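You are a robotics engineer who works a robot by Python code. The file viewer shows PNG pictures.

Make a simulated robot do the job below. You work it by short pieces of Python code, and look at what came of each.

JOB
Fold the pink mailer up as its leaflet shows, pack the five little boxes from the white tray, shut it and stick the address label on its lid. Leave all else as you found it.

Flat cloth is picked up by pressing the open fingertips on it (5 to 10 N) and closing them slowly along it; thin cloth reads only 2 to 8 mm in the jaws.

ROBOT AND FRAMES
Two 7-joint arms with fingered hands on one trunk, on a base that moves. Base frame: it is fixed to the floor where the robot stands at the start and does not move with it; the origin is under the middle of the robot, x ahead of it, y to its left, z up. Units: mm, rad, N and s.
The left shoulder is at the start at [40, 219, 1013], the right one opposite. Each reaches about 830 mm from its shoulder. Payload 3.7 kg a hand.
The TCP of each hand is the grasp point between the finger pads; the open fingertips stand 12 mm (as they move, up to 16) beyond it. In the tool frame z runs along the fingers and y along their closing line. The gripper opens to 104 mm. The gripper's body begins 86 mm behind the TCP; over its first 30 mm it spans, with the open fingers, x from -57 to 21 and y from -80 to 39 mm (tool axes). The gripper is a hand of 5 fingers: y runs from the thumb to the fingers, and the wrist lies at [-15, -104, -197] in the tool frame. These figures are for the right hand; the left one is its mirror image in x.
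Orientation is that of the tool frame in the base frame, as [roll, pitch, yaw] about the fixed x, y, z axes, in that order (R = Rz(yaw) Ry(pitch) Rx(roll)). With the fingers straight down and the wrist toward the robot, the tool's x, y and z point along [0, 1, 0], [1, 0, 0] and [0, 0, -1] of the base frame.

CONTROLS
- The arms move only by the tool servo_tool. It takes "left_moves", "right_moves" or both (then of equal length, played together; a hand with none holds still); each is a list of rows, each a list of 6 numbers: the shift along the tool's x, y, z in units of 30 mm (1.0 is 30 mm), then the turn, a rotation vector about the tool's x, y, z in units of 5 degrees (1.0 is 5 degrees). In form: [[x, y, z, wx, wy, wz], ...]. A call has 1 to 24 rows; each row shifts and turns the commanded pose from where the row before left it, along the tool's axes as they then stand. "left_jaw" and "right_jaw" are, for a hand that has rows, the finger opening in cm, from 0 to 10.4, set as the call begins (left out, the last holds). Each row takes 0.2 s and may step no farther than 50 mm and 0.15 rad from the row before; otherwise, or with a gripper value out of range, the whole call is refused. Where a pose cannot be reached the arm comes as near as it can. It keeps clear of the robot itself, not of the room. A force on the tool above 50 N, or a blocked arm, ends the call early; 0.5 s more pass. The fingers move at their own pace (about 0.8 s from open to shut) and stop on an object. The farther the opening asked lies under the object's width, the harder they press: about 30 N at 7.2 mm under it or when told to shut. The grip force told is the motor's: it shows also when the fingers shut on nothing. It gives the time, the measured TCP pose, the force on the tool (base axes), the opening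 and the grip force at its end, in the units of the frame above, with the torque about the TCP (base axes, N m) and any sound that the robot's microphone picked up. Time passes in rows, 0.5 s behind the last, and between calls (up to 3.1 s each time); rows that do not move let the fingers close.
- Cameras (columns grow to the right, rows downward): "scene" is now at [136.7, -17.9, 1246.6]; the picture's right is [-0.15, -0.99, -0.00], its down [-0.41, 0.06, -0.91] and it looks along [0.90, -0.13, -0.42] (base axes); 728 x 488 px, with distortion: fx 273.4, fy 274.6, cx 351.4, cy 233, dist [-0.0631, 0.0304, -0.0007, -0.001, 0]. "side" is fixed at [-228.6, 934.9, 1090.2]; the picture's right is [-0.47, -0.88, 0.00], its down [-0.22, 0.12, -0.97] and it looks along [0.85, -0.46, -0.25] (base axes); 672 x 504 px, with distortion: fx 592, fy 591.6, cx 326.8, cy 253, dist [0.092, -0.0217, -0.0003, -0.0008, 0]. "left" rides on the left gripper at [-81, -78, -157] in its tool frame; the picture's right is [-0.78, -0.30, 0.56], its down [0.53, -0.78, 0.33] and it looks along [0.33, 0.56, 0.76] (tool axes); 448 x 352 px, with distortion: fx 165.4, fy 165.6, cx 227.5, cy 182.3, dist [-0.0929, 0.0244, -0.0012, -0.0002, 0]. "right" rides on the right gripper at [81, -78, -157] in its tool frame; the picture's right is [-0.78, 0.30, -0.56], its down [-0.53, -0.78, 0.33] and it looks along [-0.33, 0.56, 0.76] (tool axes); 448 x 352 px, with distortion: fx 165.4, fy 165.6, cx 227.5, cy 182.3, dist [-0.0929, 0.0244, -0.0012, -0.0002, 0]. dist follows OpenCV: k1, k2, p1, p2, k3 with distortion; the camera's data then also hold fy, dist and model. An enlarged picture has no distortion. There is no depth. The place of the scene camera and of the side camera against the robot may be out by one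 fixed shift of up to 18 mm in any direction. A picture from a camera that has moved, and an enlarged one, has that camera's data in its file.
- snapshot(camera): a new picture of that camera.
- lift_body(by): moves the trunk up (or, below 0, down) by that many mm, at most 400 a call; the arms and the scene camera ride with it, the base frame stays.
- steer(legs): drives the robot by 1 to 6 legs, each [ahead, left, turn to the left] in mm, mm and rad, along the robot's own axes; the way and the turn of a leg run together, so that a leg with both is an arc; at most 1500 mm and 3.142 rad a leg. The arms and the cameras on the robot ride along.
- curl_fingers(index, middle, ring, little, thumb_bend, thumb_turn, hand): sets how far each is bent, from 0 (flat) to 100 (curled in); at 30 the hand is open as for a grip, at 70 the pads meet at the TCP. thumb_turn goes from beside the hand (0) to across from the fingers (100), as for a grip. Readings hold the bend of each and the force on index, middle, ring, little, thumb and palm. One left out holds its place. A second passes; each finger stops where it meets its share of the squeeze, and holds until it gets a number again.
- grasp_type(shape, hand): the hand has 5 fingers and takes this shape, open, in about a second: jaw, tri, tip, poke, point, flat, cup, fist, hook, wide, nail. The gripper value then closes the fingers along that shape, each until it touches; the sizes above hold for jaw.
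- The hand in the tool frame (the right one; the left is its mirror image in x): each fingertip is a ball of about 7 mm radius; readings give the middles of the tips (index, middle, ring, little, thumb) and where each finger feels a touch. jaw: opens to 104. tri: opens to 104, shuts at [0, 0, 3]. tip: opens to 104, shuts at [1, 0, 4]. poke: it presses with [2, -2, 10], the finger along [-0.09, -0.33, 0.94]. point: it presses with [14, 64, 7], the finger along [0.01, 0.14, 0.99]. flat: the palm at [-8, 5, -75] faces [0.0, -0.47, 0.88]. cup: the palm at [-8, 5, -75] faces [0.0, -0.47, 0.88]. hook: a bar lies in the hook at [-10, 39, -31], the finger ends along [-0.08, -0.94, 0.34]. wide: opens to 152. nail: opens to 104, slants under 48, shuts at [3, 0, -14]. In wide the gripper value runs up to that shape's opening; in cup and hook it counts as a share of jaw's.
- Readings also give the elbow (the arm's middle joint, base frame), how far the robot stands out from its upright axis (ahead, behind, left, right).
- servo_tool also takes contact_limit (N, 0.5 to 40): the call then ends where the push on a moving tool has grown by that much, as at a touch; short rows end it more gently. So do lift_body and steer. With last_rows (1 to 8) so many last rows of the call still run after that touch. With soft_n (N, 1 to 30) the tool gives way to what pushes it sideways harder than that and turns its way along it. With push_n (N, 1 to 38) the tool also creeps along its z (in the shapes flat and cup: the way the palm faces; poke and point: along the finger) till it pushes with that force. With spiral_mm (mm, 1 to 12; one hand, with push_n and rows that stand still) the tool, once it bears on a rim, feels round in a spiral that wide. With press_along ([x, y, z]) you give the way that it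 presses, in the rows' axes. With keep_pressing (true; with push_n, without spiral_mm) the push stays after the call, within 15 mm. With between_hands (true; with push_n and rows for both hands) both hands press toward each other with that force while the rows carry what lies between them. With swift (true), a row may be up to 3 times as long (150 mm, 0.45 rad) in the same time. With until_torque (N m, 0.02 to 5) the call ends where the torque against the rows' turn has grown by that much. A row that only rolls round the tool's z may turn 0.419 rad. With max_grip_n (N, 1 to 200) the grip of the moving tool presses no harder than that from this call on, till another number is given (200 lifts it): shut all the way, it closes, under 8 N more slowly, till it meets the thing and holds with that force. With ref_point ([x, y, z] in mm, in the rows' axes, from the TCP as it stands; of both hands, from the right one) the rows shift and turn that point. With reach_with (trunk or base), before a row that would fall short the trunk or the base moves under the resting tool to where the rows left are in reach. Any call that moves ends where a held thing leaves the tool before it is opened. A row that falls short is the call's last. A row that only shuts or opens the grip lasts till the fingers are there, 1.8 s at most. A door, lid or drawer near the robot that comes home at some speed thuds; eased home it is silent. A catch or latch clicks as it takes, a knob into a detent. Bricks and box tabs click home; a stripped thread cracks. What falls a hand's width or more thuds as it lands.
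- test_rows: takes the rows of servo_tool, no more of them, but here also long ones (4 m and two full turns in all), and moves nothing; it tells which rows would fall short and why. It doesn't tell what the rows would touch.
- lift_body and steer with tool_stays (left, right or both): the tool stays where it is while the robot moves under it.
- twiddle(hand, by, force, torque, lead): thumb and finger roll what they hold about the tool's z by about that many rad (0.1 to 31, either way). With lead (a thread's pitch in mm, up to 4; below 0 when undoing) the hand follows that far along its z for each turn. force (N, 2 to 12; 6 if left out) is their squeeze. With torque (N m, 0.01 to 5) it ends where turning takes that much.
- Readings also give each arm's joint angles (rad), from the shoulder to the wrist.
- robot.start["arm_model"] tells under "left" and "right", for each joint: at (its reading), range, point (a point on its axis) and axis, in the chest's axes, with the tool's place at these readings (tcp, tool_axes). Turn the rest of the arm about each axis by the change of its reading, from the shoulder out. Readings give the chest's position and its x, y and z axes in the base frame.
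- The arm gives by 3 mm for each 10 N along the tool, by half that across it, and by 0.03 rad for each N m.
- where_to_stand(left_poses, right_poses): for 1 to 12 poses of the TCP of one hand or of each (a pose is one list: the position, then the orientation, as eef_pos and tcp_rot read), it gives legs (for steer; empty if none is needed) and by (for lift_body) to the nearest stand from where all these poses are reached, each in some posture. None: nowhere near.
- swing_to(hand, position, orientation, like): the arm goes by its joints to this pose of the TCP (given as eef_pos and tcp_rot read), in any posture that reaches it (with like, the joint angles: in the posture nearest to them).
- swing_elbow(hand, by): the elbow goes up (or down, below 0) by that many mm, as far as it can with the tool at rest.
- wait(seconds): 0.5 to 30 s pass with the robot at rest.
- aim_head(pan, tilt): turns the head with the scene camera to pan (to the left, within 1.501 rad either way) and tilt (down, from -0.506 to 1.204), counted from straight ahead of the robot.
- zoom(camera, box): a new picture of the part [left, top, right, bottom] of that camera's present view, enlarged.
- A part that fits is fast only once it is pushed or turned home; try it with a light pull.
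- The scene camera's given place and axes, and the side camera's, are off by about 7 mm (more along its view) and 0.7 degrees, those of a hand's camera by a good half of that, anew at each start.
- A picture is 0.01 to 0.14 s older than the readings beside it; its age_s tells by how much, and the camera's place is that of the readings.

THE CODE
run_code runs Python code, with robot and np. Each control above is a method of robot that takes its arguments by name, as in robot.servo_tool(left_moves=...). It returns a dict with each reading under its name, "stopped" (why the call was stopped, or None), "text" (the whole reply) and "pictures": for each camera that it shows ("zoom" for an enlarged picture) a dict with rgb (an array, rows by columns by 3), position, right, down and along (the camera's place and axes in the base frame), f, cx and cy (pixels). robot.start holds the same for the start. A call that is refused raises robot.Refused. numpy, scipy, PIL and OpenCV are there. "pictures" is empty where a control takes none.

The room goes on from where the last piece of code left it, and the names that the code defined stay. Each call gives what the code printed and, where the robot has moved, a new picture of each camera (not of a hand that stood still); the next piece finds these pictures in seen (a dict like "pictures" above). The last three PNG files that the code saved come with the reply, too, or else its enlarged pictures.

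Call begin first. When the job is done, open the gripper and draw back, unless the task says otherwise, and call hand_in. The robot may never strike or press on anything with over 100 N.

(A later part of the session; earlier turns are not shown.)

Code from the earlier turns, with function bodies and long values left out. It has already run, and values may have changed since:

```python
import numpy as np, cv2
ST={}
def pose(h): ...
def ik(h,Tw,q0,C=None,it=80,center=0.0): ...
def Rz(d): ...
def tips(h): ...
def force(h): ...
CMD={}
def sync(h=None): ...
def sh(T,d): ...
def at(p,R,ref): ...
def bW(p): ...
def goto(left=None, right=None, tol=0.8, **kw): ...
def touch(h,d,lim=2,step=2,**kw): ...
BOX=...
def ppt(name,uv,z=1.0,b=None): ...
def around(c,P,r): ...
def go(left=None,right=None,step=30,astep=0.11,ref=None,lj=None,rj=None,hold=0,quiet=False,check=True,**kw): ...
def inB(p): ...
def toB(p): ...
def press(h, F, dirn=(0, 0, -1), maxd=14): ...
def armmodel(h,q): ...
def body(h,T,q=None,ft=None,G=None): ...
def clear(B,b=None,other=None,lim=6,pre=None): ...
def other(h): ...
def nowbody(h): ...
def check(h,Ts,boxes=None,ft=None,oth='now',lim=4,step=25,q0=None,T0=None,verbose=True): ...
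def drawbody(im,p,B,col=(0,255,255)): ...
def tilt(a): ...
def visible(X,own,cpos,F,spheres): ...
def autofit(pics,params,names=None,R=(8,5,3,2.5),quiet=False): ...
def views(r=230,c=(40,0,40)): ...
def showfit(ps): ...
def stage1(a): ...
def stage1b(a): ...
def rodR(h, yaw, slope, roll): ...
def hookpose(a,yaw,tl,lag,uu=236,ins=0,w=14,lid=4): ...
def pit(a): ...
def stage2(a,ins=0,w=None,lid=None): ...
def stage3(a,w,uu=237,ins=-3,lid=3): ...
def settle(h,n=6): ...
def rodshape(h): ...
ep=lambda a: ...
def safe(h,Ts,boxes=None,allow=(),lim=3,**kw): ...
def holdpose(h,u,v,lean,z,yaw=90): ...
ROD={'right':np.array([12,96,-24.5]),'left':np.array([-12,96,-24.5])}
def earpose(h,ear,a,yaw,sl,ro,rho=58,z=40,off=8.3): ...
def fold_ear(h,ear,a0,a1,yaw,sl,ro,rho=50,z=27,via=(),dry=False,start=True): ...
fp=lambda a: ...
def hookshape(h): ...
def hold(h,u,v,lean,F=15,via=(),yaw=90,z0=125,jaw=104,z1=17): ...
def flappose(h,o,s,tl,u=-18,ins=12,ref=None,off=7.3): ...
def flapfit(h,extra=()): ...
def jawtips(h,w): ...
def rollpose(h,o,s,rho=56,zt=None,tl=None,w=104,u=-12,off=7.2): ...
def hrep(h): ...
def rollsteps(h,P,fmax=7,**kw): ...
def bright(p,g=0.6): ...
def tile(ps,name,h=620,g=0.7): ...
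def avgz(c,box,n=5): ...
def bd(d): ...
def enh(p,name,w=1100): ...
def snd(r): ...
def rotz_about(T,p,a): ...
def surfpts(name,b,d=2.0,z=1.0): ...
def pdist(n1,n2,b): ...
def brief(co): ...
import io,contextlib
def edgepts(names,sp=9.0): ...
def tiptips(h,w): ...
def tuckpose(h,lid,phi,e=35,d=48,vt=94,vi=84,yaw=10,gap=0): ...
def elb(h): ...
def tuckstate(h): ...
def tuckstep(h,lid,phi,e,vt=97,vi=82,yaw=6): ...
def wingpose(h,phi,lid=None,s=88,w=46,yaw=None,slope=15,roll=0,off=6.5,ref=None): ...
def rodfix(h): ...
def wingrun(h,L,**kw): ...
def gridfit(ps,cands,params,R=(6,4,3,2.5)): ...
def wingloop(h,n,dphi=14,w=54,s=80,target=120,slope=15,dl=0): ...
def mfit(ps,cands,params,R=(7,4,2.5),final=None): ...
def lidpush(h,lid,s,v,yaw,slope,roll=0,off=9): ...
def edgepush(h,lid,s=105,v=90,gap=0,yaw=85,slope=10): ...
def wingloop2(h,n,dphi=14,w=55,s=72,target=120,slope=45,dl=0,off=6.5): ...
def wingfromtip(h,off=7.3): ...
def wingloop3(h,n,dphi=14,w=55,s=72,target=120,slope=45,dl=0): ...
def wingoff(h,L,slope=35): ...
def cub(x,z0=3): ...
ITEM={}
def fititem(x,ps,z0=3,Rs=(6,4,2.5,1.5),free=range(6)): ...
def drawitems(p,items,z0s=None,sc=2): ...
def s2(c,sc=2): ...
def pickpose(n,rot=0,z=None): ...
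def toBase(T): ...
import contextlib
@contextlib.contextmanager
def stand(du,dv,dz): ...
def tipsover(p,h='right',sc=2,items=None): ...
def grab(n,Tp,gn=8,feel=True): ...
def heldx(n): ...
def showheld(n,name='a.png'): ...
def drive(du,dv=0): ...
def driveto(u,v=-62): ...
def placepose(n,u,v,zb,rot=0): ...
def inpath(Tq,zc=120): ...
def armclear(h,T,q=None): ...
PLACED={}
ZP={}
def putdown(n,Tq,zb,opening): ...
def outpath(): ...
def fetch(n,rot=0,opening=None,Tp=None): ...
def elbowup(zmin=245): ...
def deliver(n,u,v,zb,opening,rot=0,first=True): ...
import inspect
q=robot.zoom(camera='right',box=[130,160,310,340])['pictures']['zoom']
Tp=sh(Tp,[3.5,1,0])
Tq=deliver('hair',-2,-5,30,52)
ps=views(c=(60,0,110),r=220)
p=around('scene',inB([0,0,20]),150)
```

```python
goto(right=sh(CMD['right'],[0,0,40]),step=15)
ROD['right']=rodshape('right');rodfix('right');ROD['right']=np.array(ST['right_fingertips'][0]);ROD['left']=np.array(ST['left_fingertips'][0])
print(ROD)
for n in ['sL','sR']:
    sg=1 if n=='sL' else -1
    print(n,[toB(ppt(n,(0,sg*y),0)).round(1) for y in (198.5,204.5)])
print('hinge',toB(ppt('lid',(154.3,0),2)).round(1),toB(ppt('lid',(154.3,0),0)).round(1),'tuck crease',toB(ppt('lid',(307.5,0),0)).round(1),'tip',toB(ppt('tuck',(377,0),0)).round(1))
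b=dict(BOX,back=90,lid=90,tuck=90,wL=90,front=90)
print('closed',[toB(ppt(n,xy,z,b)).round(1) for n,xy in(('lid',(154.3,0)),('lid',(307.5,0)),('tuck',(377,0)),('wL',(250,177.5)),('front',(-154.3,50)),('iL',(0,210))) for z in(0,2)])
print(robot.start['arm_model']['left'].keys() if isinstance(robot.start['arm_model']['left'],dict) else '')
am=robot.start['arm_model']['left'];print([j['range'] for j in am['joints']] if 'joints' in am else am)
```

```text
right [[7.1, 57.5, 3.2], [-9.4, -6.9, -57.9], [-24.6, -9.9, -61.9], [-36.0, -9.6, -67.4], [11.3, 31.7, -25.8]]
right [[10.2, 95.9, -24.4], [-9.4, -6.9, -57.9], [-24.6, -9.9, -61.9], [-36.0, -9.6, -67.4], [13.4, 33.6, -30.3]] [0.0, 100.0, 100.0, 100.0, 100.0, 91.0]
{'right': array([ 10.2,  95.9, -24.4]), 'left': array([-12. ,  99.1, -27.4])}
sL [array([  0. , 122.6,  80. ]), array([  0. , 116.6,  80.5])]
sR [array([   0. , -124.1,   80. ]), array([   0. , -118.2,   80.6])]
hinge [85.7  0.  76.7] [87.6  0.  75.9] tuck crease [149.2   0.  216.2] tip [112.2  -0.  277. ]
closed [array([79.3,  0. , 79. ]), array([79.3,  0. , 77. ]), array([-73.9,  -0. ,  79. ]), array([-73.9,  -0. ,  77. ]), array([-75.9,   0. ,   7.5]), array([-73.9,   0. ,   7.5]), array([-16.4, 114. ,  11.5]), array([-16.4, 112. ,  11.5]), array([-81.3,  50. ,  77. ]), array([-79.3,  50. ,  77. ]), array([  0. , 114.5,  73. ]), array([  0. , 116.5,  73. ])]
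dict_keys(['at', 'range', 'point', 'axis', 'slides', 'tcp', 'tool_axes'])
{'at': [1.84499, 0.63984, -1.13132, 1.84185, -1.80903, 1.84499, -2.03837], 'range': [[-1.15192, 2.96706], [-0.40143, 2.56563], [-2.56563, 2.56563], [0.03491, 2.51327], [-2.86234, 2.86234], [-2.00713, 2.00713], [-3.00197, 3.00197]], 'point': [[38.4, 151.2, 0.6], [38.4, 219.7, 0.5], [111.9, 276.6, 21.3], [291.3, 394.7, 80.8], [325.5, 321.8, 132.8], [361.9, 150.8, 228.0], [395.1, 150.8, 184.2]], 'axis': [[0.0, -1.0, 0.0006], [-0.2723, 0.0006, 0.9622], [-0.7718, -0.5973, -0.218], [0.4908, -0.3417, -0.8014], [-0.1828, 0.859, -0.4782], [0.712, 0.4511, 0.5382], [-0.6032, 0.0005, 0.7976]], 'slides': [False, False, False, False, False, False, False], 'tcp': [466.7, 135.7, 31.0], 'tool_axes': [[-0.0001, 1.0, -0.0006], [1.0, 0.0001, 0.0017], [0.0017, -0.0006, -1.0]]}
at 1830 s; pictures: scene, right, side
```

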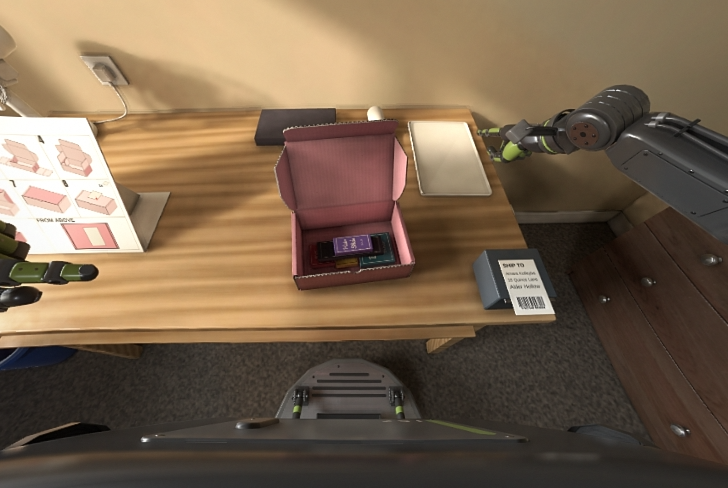

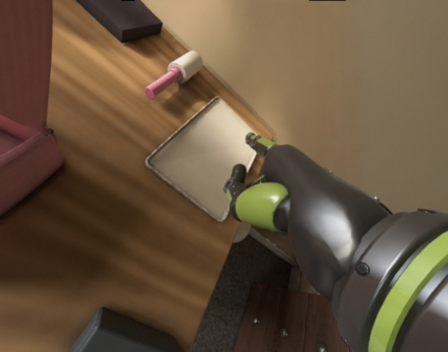

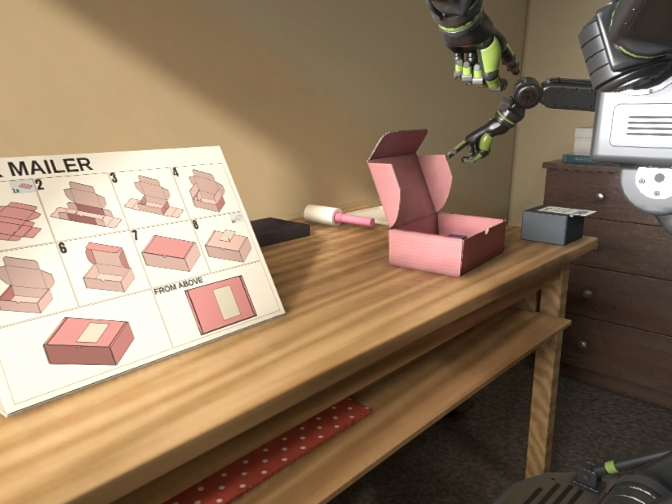

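```python
def bth(th,back=None,**k):
    back=BOX['back'] if back is None else back
    return dict(BOX,back=back,lid=th-(back-90),**k)
def theta(b=None):
    b=b or BOX;return b['lid']+b['back']-90
def walltop(h,u,gap=0,yaw=80,slope=35,v=120,roll=0):
    sg=1 if h=='left' else -1
    return at(inB([u,sg*v,87+gap]),rodR(h,-sg*yaw,slope,roll),ROD[h])
def lidpose(h,b,s,v,yaw,slope,roll,gap=0):
    sg=1 if h=='left' else -1
    return at(ppt('lid',(154.3+s,v),-7-gap,b),rodR(h,-sg*yaw,slope,roll),ROD[h])
def mind(h,T,b,q=None,skip=('index',)):
    d=clear(body(h,T,q),b,lim=40)
    d={k:v for k,v in d.items() if k[0] not in skip}
    if not d: return 40,None
    k=min(d,key=d.get);return round(d[k],1),k
print(clear(nowbody('right'),lim=200))
print({k:np.array(v).shape for k,v in nowbody('right').items()})
for th in(-24,0,20,45,70):
    b=bth(th,85 if th<0 else 92)
    out=[]
    for v in(0,-40):
      for yaw in(80,90,100,110):
        for slope in(20,35,50):
          for roll in(-20,0,30):
            T=lidpose('right',b,130,v,yaw,slope,roll)
            d,k=mind('right',T,b)
            di=min([x for kk,x in clear(body('right',T),b,lim=40).items() if kk[0]=='index'])
            if d>10 and di>-1.5: out.append((v,yaw,slope,roll,d))
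    print(th,out)
```

```text
{('thumb', 'lid'): 198.9, ('cam', 'tuck'): 174.3, ('index', 'wR'): 198.1, ('thumb', 'wR'): 182.0, ('thenar', 'wR'): 179.7, ('palm', 'wR'): 195.8, ('cam', 'wR'): 165.2, ('index', 'table'): 176.4, ('middle', 'table'): 182.0, ('ring', 'table'): 185.1, ('little', 'table'): 195.6, ('thumb', 'table'): 172.4}
{'index': (16, 4), 'middle': (18, 4), 'ring': (17, 4), 'little': (15, 4), 'thumb': (12, 4), 'thenar': (6, 4), 'palm': (30, 4), 'wrist': (6, 4), 'cam': (7, 4), 'upper': (9, 4), 'elbow': (1, 4), 'fore': (10, 4)}
-24 []
0 [(0, 110, 20, -20, 28.6), (0, 110, 20, 0, 17.2), (0, 110, 35, 0, 17.9), (0, 110, 50, 0, 17.2), (-40, 110, 20, -20, 28.8), (-40, 110, 20, 0, 17.2), (-40, 110, 35, 0, 17.9), (-40, 110, 50, 0, 17.2)]
20 [(0, 90, 50, -20, 14.0), (0, 100, 20, -20, 12.7), (0, 100, 35, -20, 18.5), (0, 100, 50, -20, 23.6), (0, 100, 50, 0, 11.4), (0, 110, 20, -20, 21.8), (0, 110, 35, -20, 27.9), (0, 110, 35, 0, 16.7), (0, 110, 50, -20, 32.6), (0, 110, 50, 0, 21.6), (-40, 90, 50, -20, 14.0), (-40, 100, 20, -20, 12.7), (-40, 100, 35, -20, 18.5), (-40, 100, 50, -20, 23.6), (-40, 100, 50, 0, 11.9), (-40, 110, 20, -20, 21.8), (-40, 110, 35, -20, 27.9), (-40, 110, 35, 0, 16.7), (-40, 110, 50, -20, 32.6), (-40, 110, 50, 0, 21.6)]
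45 [(0, 90, 50, -20, 17.8), (0, 100, 35, -20, 12.4), (0, 100, 50, -20, 25.2), (0, 100, 50, 0, 13.4), (0, 110, 35, -20, 21.2), (0, 110, 50, -20, 32.0), (0, 110, 50, 0, 23.4), (-40, 90, 50, -20, 17.9), (-40, 100, 35, -20, 13.5), (-40, 100, 50, -20, 25.2), (-40, 100, 50, 0, 15.5), (-40, 110, 35, -20, 21.2), (-40, 110, 50, -20, 32.0), (-40, 110, 50, 0, 23.4), (-40, 110, 50, 30, 10.8)]
70 [(0, 80, 50, -20, 10.3), (0, 90, 50, -20, 15.2), (0, 100, 50, -20, 20.1), (0, 100, 50, 0, 12.4), (0, 110, 50, -20, 24.6), (0, 110, 50, 0, 17.3), (0, 110, 50, 30, 13.5), (-40, 80, 50, -20, 13.3), (-40, 90, 50, -20, 17.4), (-40, 90, 50, 0, 11.0), (-40, 100, 50, -20, 20.8), (-40, 100, 50, 0, 15.2), (-40, 100, 50, 30, 10.6), (-40, 110, 50, -20, 24.6), (-40, 110, 50, 0, 18.6), (-40, 110, 50, 30, 15.9)]
at 1830 s; pictures: none, as the robot has not moved
```

```python
def iktry(h,T,q0s):
    best=None
    for q0 in q0s:
        q,res_=None,None
        with contextlib.redirect_stdout(io.StringIO()) as s_:
            pass
    return best
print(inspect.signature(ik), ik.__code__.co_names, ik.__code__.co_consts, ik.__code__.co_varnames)
for th in(-24,-10):
    b=bth(th,85)
    out=[]
    for v in(0,-30,-60):
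      for yaw in(95,105,115):
        for slope in(0,10,20,30):
          for roll in(-50,-35,-20,0):
            T=lidpose('right',b,130,v,yaw,slope,roll)
            d,k=mind('right',T,b)
            di=min([x for kk,x in clear(body('right',T),b,lim=40).items() if kk[0]=='index'])
            if d>6 and di>-2.5: out.append((v,yaw,slope,roll,d,round(di,1)))
    print(th,out)
print(ik('right',lidpose('right',bth(-24,85),130,0,105,0,-35),np.array(ST['right_joint angles'])))
```

```text
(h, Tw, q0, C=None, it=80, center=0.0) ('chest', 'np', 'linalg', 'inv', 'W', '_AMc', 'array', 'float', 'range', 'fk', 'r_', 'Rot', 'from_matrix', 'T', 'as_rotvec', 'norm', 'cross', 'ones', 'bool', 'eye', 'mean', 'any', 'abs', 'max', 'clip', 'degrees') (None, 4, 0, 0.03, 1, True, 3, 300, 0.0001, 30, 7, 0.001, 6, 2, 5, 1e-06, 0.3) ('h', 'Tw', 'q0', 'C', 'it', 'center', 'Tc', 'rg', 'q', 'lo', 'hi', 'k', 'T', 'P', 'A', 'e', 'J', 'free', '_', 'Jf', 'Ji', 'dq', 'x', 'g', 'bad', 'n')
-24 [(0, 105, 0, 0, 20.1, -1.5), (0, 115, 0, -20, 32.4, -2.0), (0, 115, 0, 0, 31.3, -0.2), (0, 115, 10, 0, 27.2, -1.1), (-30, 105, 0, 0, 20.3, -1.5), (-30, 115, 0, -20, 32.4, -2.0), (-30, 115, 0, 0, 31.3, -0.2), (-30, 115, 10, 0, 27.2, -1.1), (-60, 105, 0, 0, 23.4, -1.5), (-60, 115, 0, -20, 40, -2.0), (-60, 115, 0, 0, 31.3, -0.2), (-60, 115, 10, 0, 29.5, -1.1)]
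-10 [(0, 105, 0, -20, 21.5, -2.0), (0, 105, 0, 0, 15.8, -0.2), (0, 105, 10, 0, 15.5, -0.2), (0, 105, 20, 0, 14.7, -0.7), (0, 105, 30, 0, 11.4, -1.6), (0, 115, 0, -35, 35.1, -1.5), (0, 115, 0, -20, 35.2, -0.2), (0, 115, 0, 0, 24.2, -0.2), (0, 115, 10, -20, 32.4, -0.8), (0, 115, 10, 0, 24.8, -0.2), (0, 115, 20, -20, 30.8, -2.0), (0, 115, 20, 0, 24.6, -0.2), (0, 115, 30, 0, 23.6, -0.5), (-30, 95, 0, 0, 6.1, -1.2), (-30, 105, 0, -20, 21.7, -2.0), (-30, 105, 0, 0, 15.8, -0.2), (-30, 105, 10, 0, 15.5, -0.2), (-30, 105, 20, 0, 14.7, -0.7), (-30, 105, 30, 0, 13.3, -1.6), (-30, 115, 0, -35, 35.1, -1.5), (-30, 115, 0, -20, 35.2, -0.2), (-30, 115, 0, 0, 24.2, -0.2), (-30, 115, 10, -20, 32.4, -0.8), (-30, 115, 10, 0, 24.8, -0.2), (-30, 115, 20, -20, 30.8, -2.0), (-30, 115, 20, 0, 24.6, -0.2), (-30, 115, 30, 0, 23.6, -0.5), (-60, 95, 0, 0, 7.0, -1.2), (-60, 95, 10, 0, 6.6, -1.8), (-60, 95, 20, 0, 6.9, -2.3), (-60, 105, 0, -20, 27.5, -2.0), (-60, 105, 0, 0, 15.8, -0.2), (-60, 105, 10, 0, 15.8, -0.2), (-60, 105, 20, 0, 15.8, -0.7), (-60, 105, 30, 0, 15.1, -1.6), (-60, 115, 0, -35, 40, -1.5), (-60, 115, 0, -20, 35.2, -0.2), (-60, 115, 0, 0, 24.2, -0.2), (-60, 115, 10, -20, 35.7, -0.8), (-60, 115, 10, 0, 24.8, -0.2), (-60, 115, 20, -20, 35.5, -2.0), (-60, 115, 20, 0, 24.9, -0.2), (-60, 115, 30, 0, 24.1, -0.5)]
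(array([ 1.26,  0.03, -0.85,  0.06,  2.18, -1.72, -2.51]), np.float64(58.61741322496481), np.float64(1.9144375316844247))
at 1830 s; pictures: none, as the robot has not moved
```

```python
def lp(th,v=-10,gap=0,s=130,back=None,**k):
    X=[-24,0,20,45,70,90]
    yaw=np.interp(th,X,[107,107,105,100,92,88]);slope=np.interp(th,X,[3,20,35,48,52,52]);roll=np.interp(th,X,[0,-3,-12,-15,-15,-10])
    if back is None: back=np.interp(th,[-20,-8],[85,92])
    b=bth(th,back,**k);return lidpose('right',b,s,v,yaw,slope,roll,gap),b
c=bW(np.array(ST['chest position']));print(c)
for cu in(-290,-250,-220):
    with stand(cu-c[0],0,0):
        print('== stand',cu)
        q=np.array([1.0,0.7,-1.0,1.2,1.8,-1.3,-1.2])
        for th in(-24,-10,0,20,45,70):
            T,b=lp(th);q,e,e2=ik('right',T,q,center=0.2);print(th,q.round(2),round(e,1),mind('right',T,b,q))
        q=np.array([0.8,1.3,-0.7,1.7,2.0,-1.2,-0.9])
        T=walltop('right',-20);q,e,e2=ik('right',T,q,center=0.2);print('holdR',q.round(2),round(e,1),mind('right',T,BOX,q))
        q=np.array(ST['left_joint angles'])
        T,b=wingpose('left',86,s=80,w=52,slope=35);q,e,e2=ik('left',T,q,center=0.2);print('wing',q.round(2),round(e,1),mind('left',T,b,q))
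        for yaw in(80,95):
            T=walltop('left',-25,yaw=yaw);q,e,e2=ik('left',T,q,center=0.2);print('holdL',yaw,q.round(2),round(e,1),mind('left',T,BOX,q),mind('left',T,bth(40,92,wL=86),q,skip=()))
```

```text
[-387.56  -61.43  405.2 ]
== stand -290
-24 [ 1.04  0.2  -0.76  0.56  2.01 -1.76 -1.76] 0.0 (20.8, ('palm', 'lid'))
-10 [ 0.97  0.42 -0.84  1.09  2.01 -1.6  -1.51] 0.0 (18.3, ('thumb', 'lid'))
0 [ 0.99  0.52 -0.92  1.32  1.99 -1.52 -1.4 ] 0.0 (15.9, ('thumb', 'lid'))
20 [ 1.1   0.69 -1.06  1.7   1.86 -1.39 -1.25] 0.0 (18.6, ('thumb', 'lid'))
45 [ 1.22  0.8  -1.24  2.04  1.67 -1.3  -0.95] 0.0 (21.3, ('thumb', 'lid'))
70 [ 1.16  0.87 -1.35  2.24  1.44 -1.22 -0.68] 0.0 (16.6, ('thumb', 'lid'))
holdR [ 0.42  1.22 -0.81  2.01  1.78 -0.96 -1.11] 0.0 (40, None)
wing [ 0.69  1.4  -0.95  2.22  1.66 -0.77 -0.52] 0.0 (40, None)
holdL 80 [ 0.4   1.45 -1.07  2.3   1.47 -0.51 -0.66] 0.0 (40, None) (-2.6, ('index', 'wL'))
holdL 95 [ 0.45  1.3  -0.96  2.13  1.75 -0.82 -1.06] 0.0 (40, None) (-2.8, ('index', 'wL'))
== stand -250
-24 [ 0.88  0.34 -0.77  0.96  2.07 -1.64 -1.6 ] 0.0 (20.8, ('palm', 'lid'))
-10 [ 0.87  0.51 -0.83  1.34  2.02 -1.53 -1.42] 0.0 (18.3, ('thumb', 'lid'))
0 [ 0.91  0.61 -0.89  1.53  1.98 -1.46 -1.31] 0.0 (15.9, ('thumb', 'lid'))
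20 [ 1.05  0.76 -1.04  1.88  1.84 -1.35 -1.16] 0.0 (18.6, ('thumb', 'lid'))
45 [ 1.19  0.85 -1.23  2.19  1.64 -1.28 -0.85] 0.0 (21.3, ('thumb', 'lid'))
70 [ 1.13  0.91 -1.35  2.38  1.37 -1.22 -0.57] 0.0 (16.6, ('thumb', 'lid'))
holdR [ 0.34  1.34 -0.84  2.14  1.79 -0.84 -1.11] 0.0 (40, None)
wing [ 0.65  1.53 -0.99  2.35  1.64 -0.66 -0.5 ] 0.0 (40, None)
holdL 80 [ 0.35  1.54 -1.15  2.4   1.34 -0.4  -0.58] 0.0 (40, None) (-2.6, ('index', 'wL'))
holdL 95 [ 0.41  1.41 -1.02  2.25  1.72 -0.7  -1.05] 0.0 (40, None) (-2.8, ('index', 'wL'))
== stand -220
-24 [ 0.79  0.42 -0.76  1.16  2.08 -1.58 -1.53] 0.0 (20.8, ('palm', 'lid'))
-10 [ 0.8   0.57 -0.81  1.49  2.01 -1.48 -1.36] 0.0 (18.3, ('thumb', 'lid'))
0 [ 0.85  0.66 -0.87  1.67  1.97 -1.42 -1.26] 0.0 (15.9, ('thumb', 'lid'))
20 [ 1.    0.8  -1.02  2.    1.82 -1.32 -1.1 ] 0.0 (18.6, ('thumb', 'lid'))
45 [ 1.16  0.88 -1.23  2.3   1.6  -1.27 -0.77] 0.0 (21.3, ('thumb', 'lid'))
70 [ 1.1   0.93 -1.36  2.48  1.31 -1.23 -0.48] 0.0 (16.6, ('thumb', 'lid'))
holdR [ 0.27  1.43 -0.85  2.22  1.79 -0.74 -1.13] 0.0 (40, None)
wing [ 0.61  1.63 -1.03  2.44  1.62 -0.57 -0.5 ] 0.0 (40, None)
holdL 80 [ 0.31  1.6  -1.22  2.47  1.18 -0.31 -0.49] 0.0 (40, None) (-2.6, ('index', 'wL'))
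holdL 95 [ 0.35  1.48 -1.06  2.33  1.68 -0.61 -1.05] 0.0 (40, None) (-2.8, ('index', 'wL'))
at 1830 s; pictures: none, as the robot has not moved
```

```python
sync('left');sync('right')
print(np.round(pose('left'),2), tips('left')[0].round(0), elb('left'))
Tw0,_=wingpose('left',60,s=80,w=52,slope=35)
Tl=sh(Tw0,[-113,40,70])
q,res=check('left',[Tl],verbose=True)
r=goto(left=Tl,step=15,astep=0.06);print(ST['left_joint angles'],elb('left'))
Th=walltop('right',-20,gap=70);Tr=sh(Th,[0,-40,20])
q,res=check('right',[sh(Tr,[0,-60,0])],verbose=True)
```

```text
[[   0.99    0.16    0.04 -191.52]
 [   0.17   -0.95   -0.25  229.36]
 [  -0.      0.26   -0.97  330.9 ]
 [   0.      0.      0.      1.  ]] [-188.  140.  383.] [-489.  427.  482.]
0 q [ 0.82  1.56 -0.89  2.09  2.09 -0.99 -0.9 ] margin 0.16  {}
[0.857, 1.574, -0.929, 2.103, 2.093, -0.981, -0.902] [-321.  473.  407.]
0 q [ 0.93  1.22 -0.99  1.58  2.08 -1.33 -1.33] margin 0.68  {}
at 1835 s; pictures: scene, right, left, side
```

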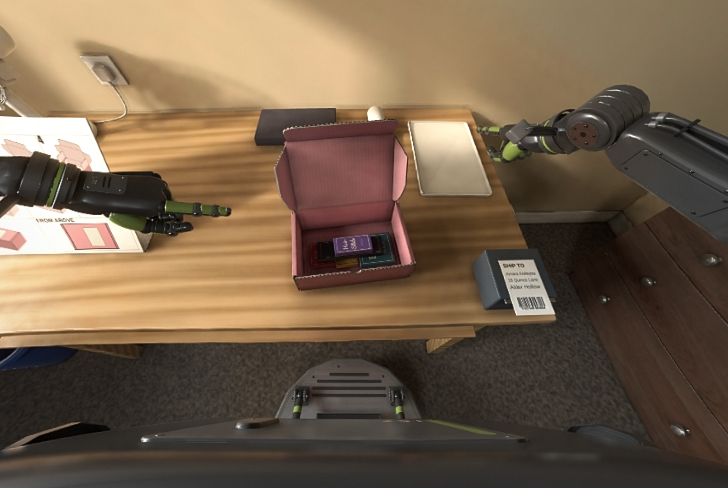

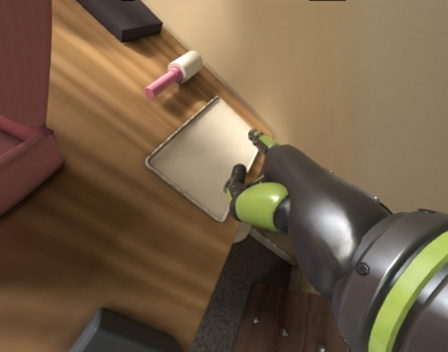

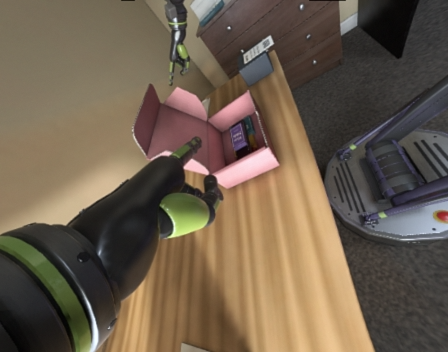

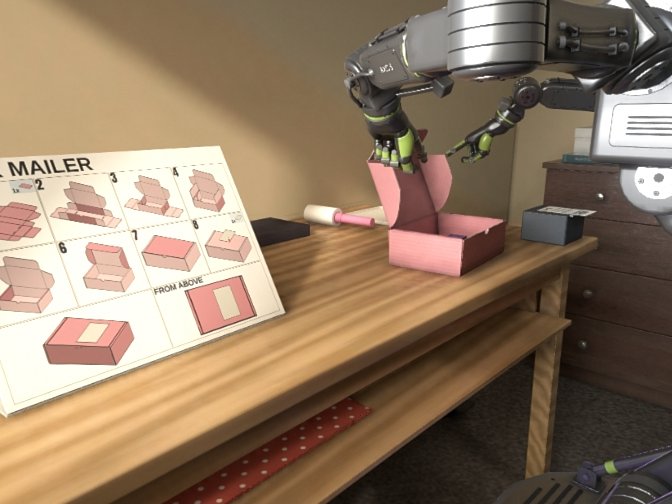

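```python
Ts=[sh(Tr,[0,-60,0]),sh(Tr,[-113,-20,0])]
safe('right',Ts,lim=10);goto(right=Ts,step=15,astep=0.06)
driveto(-275)
sync('left');sync('right')
ps=views(c=(60,0,110),r=220);autofit(ps,['u','v','yaw','lid','wL','wR','back','front'],R=(5,3,2.5))
Ts=[walltop('right',-30,gap=50,v=121),walltop('right',-30,gap=8,v=121)]
safe('right',Ts,lim=5,allow=('index',));goto(right=Ts,step=12)
print(toB(tips('right')[0]).round(1),ST['right_joint angles'],elb('right'))
p=around('scene',tips('right')[0],60);q=around('side',tips('right')[0],70);q2=around('right',tips('right')[0],70)
tile([p,q,q2],'a.png',450,0.85)
```

```text
drive None [-275.  -63.  408.] [475.8, -6.6, 0.335] 50.7 []
fit {'u': 32.3, 'v': -69.9, 'yaw': 6.9, 'lid': -18.4, 'wL': 73.7, 'wR': 84.0, 'back': 84.9, 'front': 89.7} n 979 med 0.61
[ -30.6 -116.   100.9] [0.579, 1.344, -1.061, 2.101, 1.843, -0.824, -1.122] [-181. -585.  339.]
at 1849 s; pictures: scene, right, left, side, a.png
```

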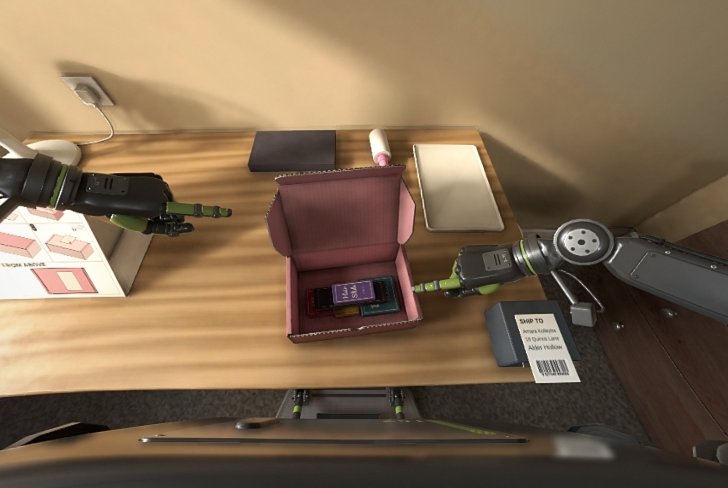

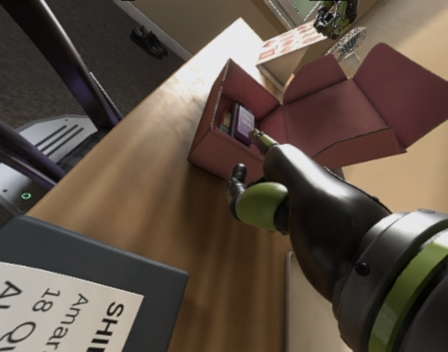

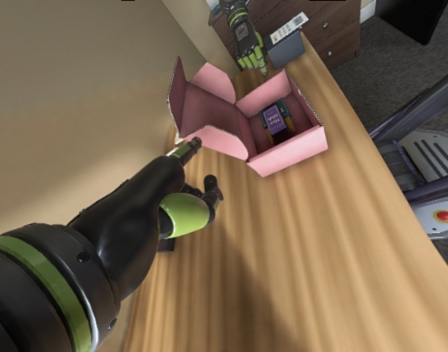

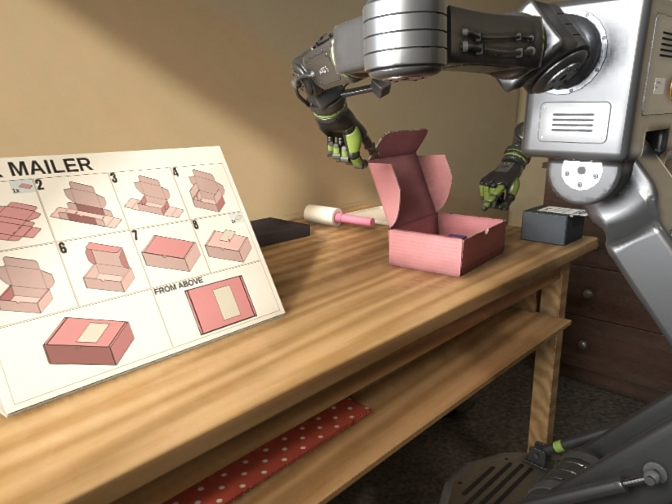

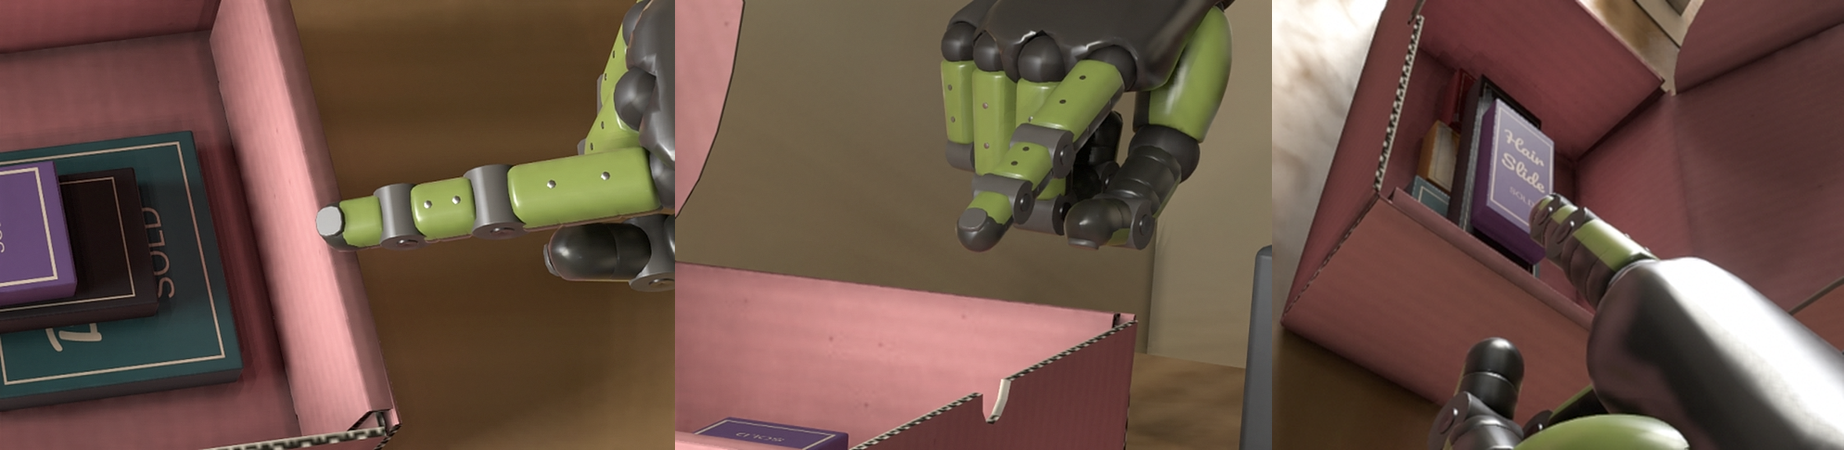

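```python
def rodupd():
    for h in('left','right'): ROD[h]=np.array(ST[h+'_fingertips'][0])
rodupd();print(ROD)
goto(right=walltop('right',-30,gap=6,v=121),step=5)
print(toB(tips('right')[0]).round(1))
r=touch('right',[0,0,-12],lim=1.5,step=1);sync('right');print(r['stopped'],toB(tips('right')[0]).round(1),ST['right_finger forces'])
press('right',8);print(toB(tips('right')[0]).round(1),force('right').round(1),ST['right_fingertips'][0],ST.get('right_touch'))
p=around('scene',tips('right')[0],60);q=around('side',tips('right')[0],70)
tile([p,q],'a.png',450,0.85)
```

```text
{'right': array([ 12.3,  99.2, -29. ]), 'left': array([-12. ,  99.1, -27.4])}
[ -29.7 -120.4   94.5]
stopped in row 12 (right hand): the force on the tool changed by as much as was asked; the commanded pose now lies on the row's line, as far along as the tool got [ -31.1 -119.3   85.8] [0.8, 0.0, 0.1, 0.1, 0.0, 0.0]
press right 8.2 mm [ 1.  -3.   6.7] [6.8, 0.0, 0.1, 0.0, 0.0, 0.0] 52.7
[ -28.6 -118.5   81.8] [ 1.  -3.   6.7] [12.5, 102.7, -32.0] [[12.7, 102.0, -27.7], None, None, None, None]
at 1862 s; pictures: scene, right, side, a.png
```

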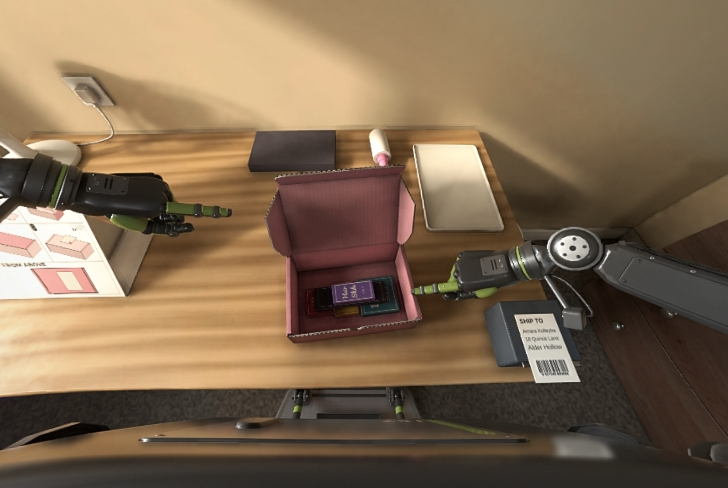

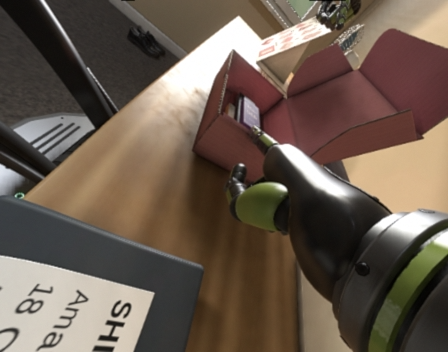

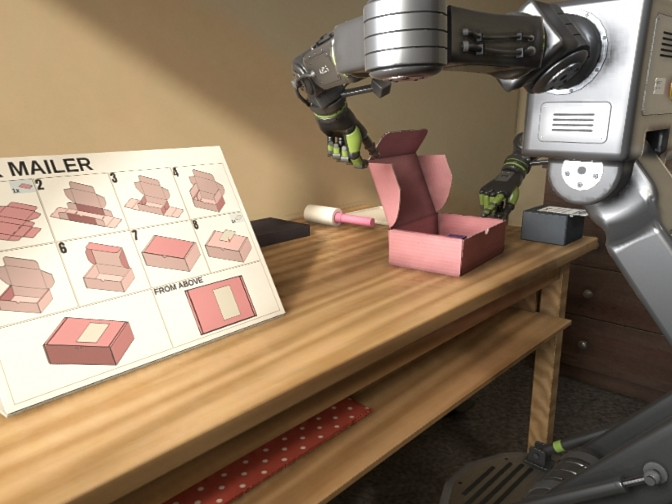

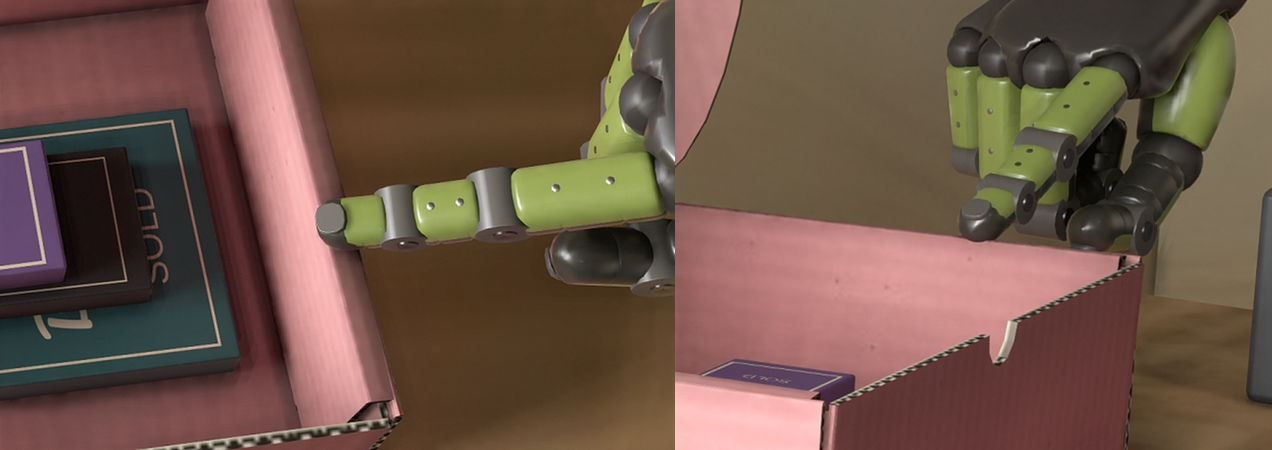

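```python
BOX['wL']=75.8
ps=views(c=(60,0,110),r=220);autofit(ps,['u','v','yaw','lid','wR','back','front'],R=(3,2.5))
T1,_=wingpose('left',50,s=85,w=52,slope=35);T2,_=wingpose('left',66,s=85,w=52,slope=35)
Ts=[sh(T1,bd([0,10,20])),T2]
safe('left',Ts,lim=5,allow=('index',));goto(left=Ts,step=12)
for phi in(76,84,91):
    T,b=wingpose('left',phi,s=85,w=52,slope=35,off=7);r=go(left=T,step=3,astep=0.04,quiet=True)
    print(phi,round(wingfromtip('left'),1),ST['left_finger forces'][0],r['stopped'])
ps=views(c=(80,30,140),r=190);BOX['wL']=wingfromtip('left');autofit(ps,['u','v','yaw','lid','wL','back'],R=(4,3,2.5))
showfit(ps)
```

```text
fit {'u': 32.4, 'v': -69.1, 'yaw': 6.9, 'lid': -18.8, 'wR': 83.9, 'back': 85.2, 'front': 89.8} n 966 med 0.59
76 75.5 0.1 None
84 83.5 0.0 None
91 90.3 0.2 None
fit {'u': 32.5, 'v': -69.2, 'yaw': 6.8, 'lid': -16.4, 'wL': 90.0, 'back': 85.4} n 817 med 0.65
at 1870 s; pictures: scene, left, side, a.png, b.png
```

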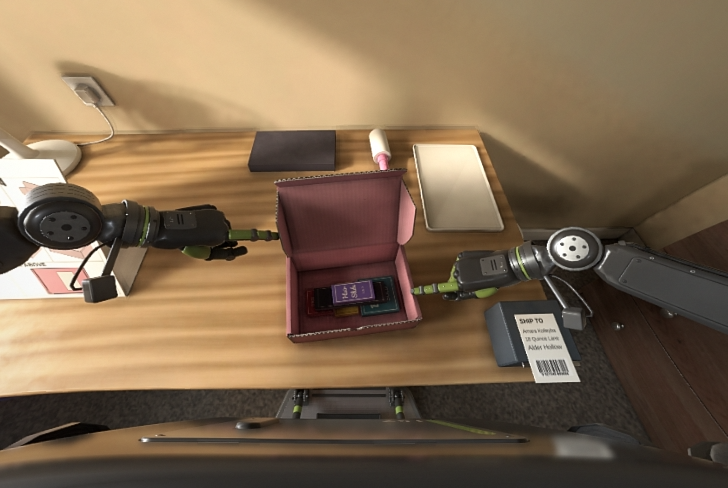

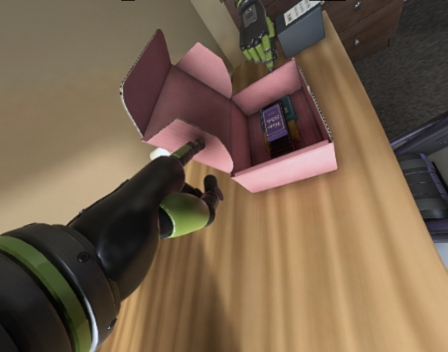

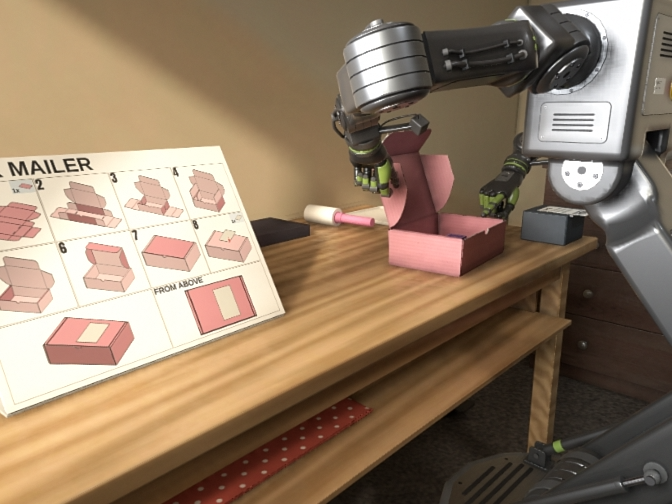

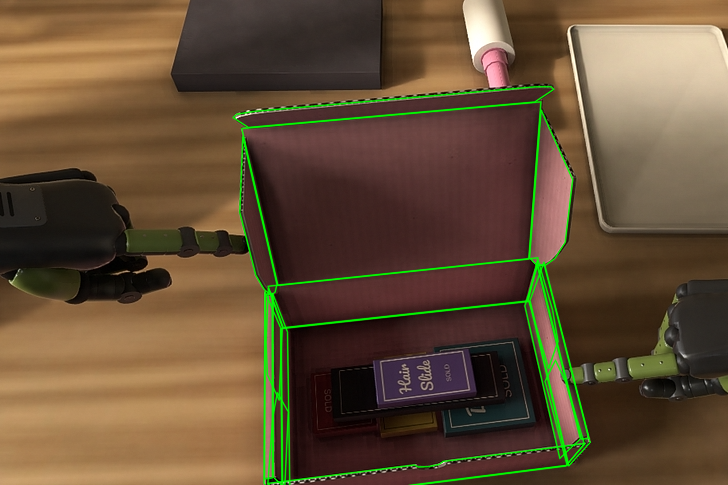

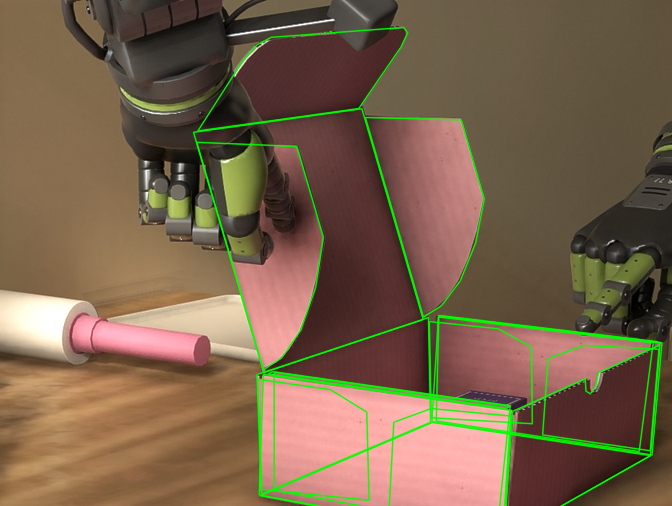

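```python
for phi in(97,88,78,66):
    T,b=wingpose('left',phi,s=85,w=52,slope=35,off=7);r=go(left=T,step=3,astep=0.04,quiet=True)
    print(phi,ST['left_finger forces'][0],r['stopped'])
Ts=[sh(CMD['left'],bd([0,25,0])),sh(walltop('left',-25,gap=50),bd([0,25,0]))]
BOX['wL']=86
safe('left',Ts,lim=5,allow=('index',));goto(left=Ts,step=12)
ps=views(c=(60,0,110),r=220);autofit(ps,['u','v','yaw','lid','wL','wR','back','tuck'],R=(5,3,2.5));showfit(ps)
```

```text
97 0.4 None
88 0.5 None
78 0.0 None
66 0.0 None
fit {'u': 32.6, 'v': -68.9, 'yaw': 7.0, 'lid': -16.5, 'wL': 86.7, 'wR': 83.8, 'back': 85.2, 'tuck': 56.1} n 845 med 0.55
at 1879 s; pictures: scene, left, side, a.png, b.png
```

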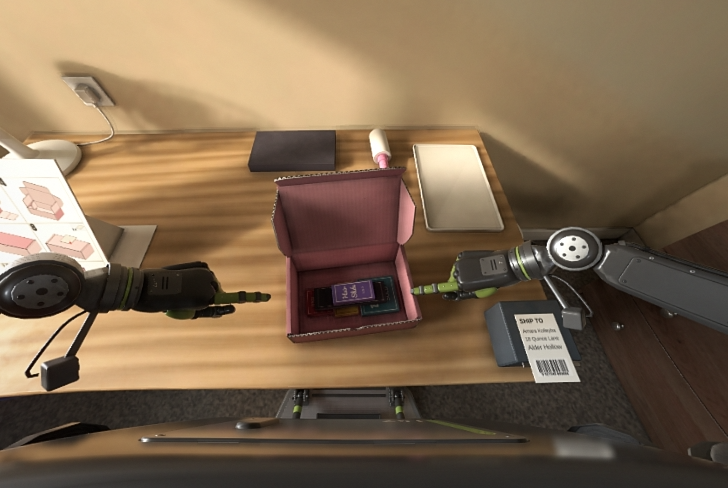

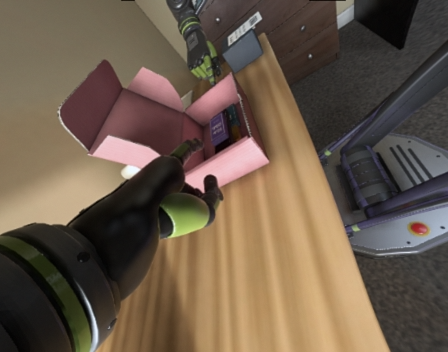

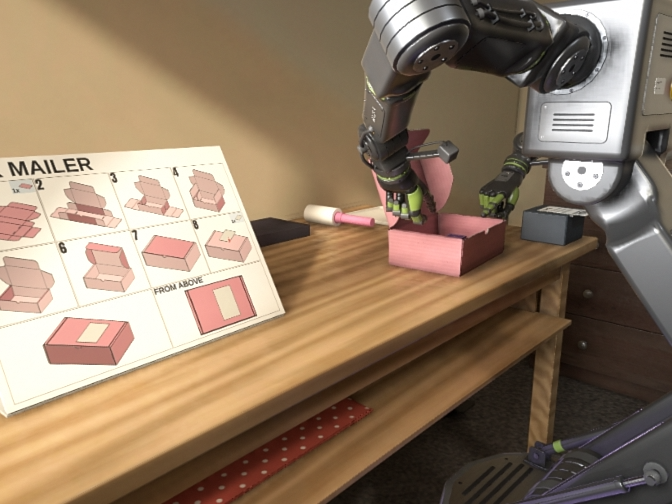

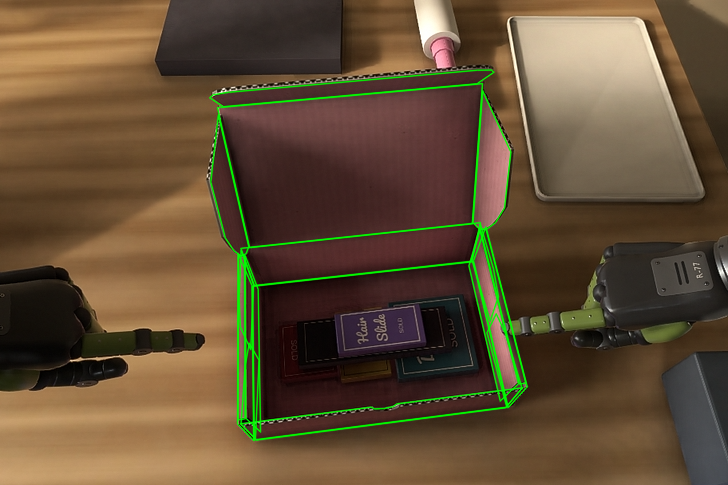

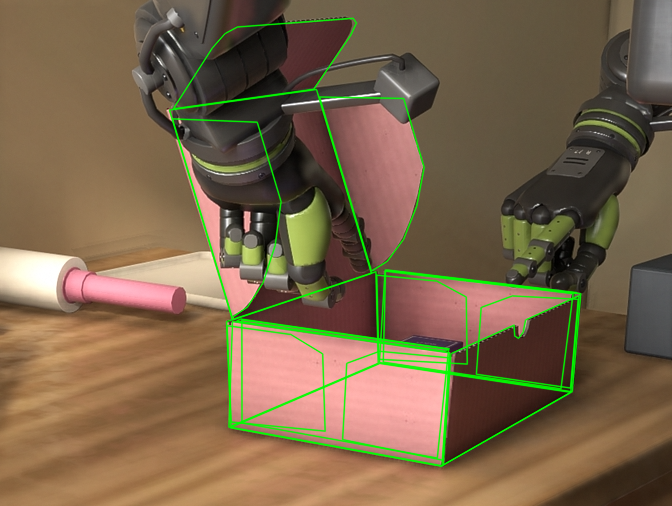

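```python
def wallhold(h,u,F=12,v=121):
    sg=1 if h=='left' else -1
    ROD[h]=np.array(ST[h+'_fingertips'][0])
    Ts=[walltop(h,u,gap=25,v=v),walltop(h,u,gap=5,v=v)]
    safe(h,Ts,lim=5,allow=('index',));goto(**{h:Ts},step=8)
    r=touch(h,[0,0,-12],lim=1.5,step=1);sync(h);print(r['stopped'] is not None,toB(tips(h)[0]).round(1))
    for i in range(12):
        f=force(h)
        if i and np.array(ST.get(h+'_mean force',f))[2]>F-0.7: break
        fb=Rz(-BOX['yaw'])@f
        dv=np.clip(fb[1]*0.25,-0.6,0.6) if i else 0
        go(**{h:sh(CMD[h],bd([0,dv,-1.5]))},quiet=True,hold=2,check=False)
    print(i,toB(tips(h)[0]).round(1),force(h).round(1),ST[h+'_finger forces'])
sync('right');r=go(right=[sh(CMD['right'],[0,0,12]),sh(CMD['right'],bd([0,-25,45]))],step=5,quiet=True);print(r['stopped'])
wallhold('left',-28,12)
ps=views(c=(60,0,110),r=220);autofit(ps,['u','v','yaw','lid','wL','wR','back'],R=(4,3,2.5))
p=around('scene',tips('left')[0],60);q=around('side',tips('left')[0],70)
tile([p,q],'a.png',450,0.85)
```

```text
None
True [-27.7 119.7  84.9]
11 [-28.  113.2  82.2] [-0.5  1.2  8.4] [7.1, 0.0, 0.1, 0.0, 0.0, 0.0]
fit {'u': 32.6, 'v': -69.4, 'yaw': 7.0, 'lid': -16.6, 'wL': 86.4, 'wR': 84.4, 'back': 85.3} n 759 med 0.54
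at 1899 s; pictures: scene, right, left, side, a.png
```

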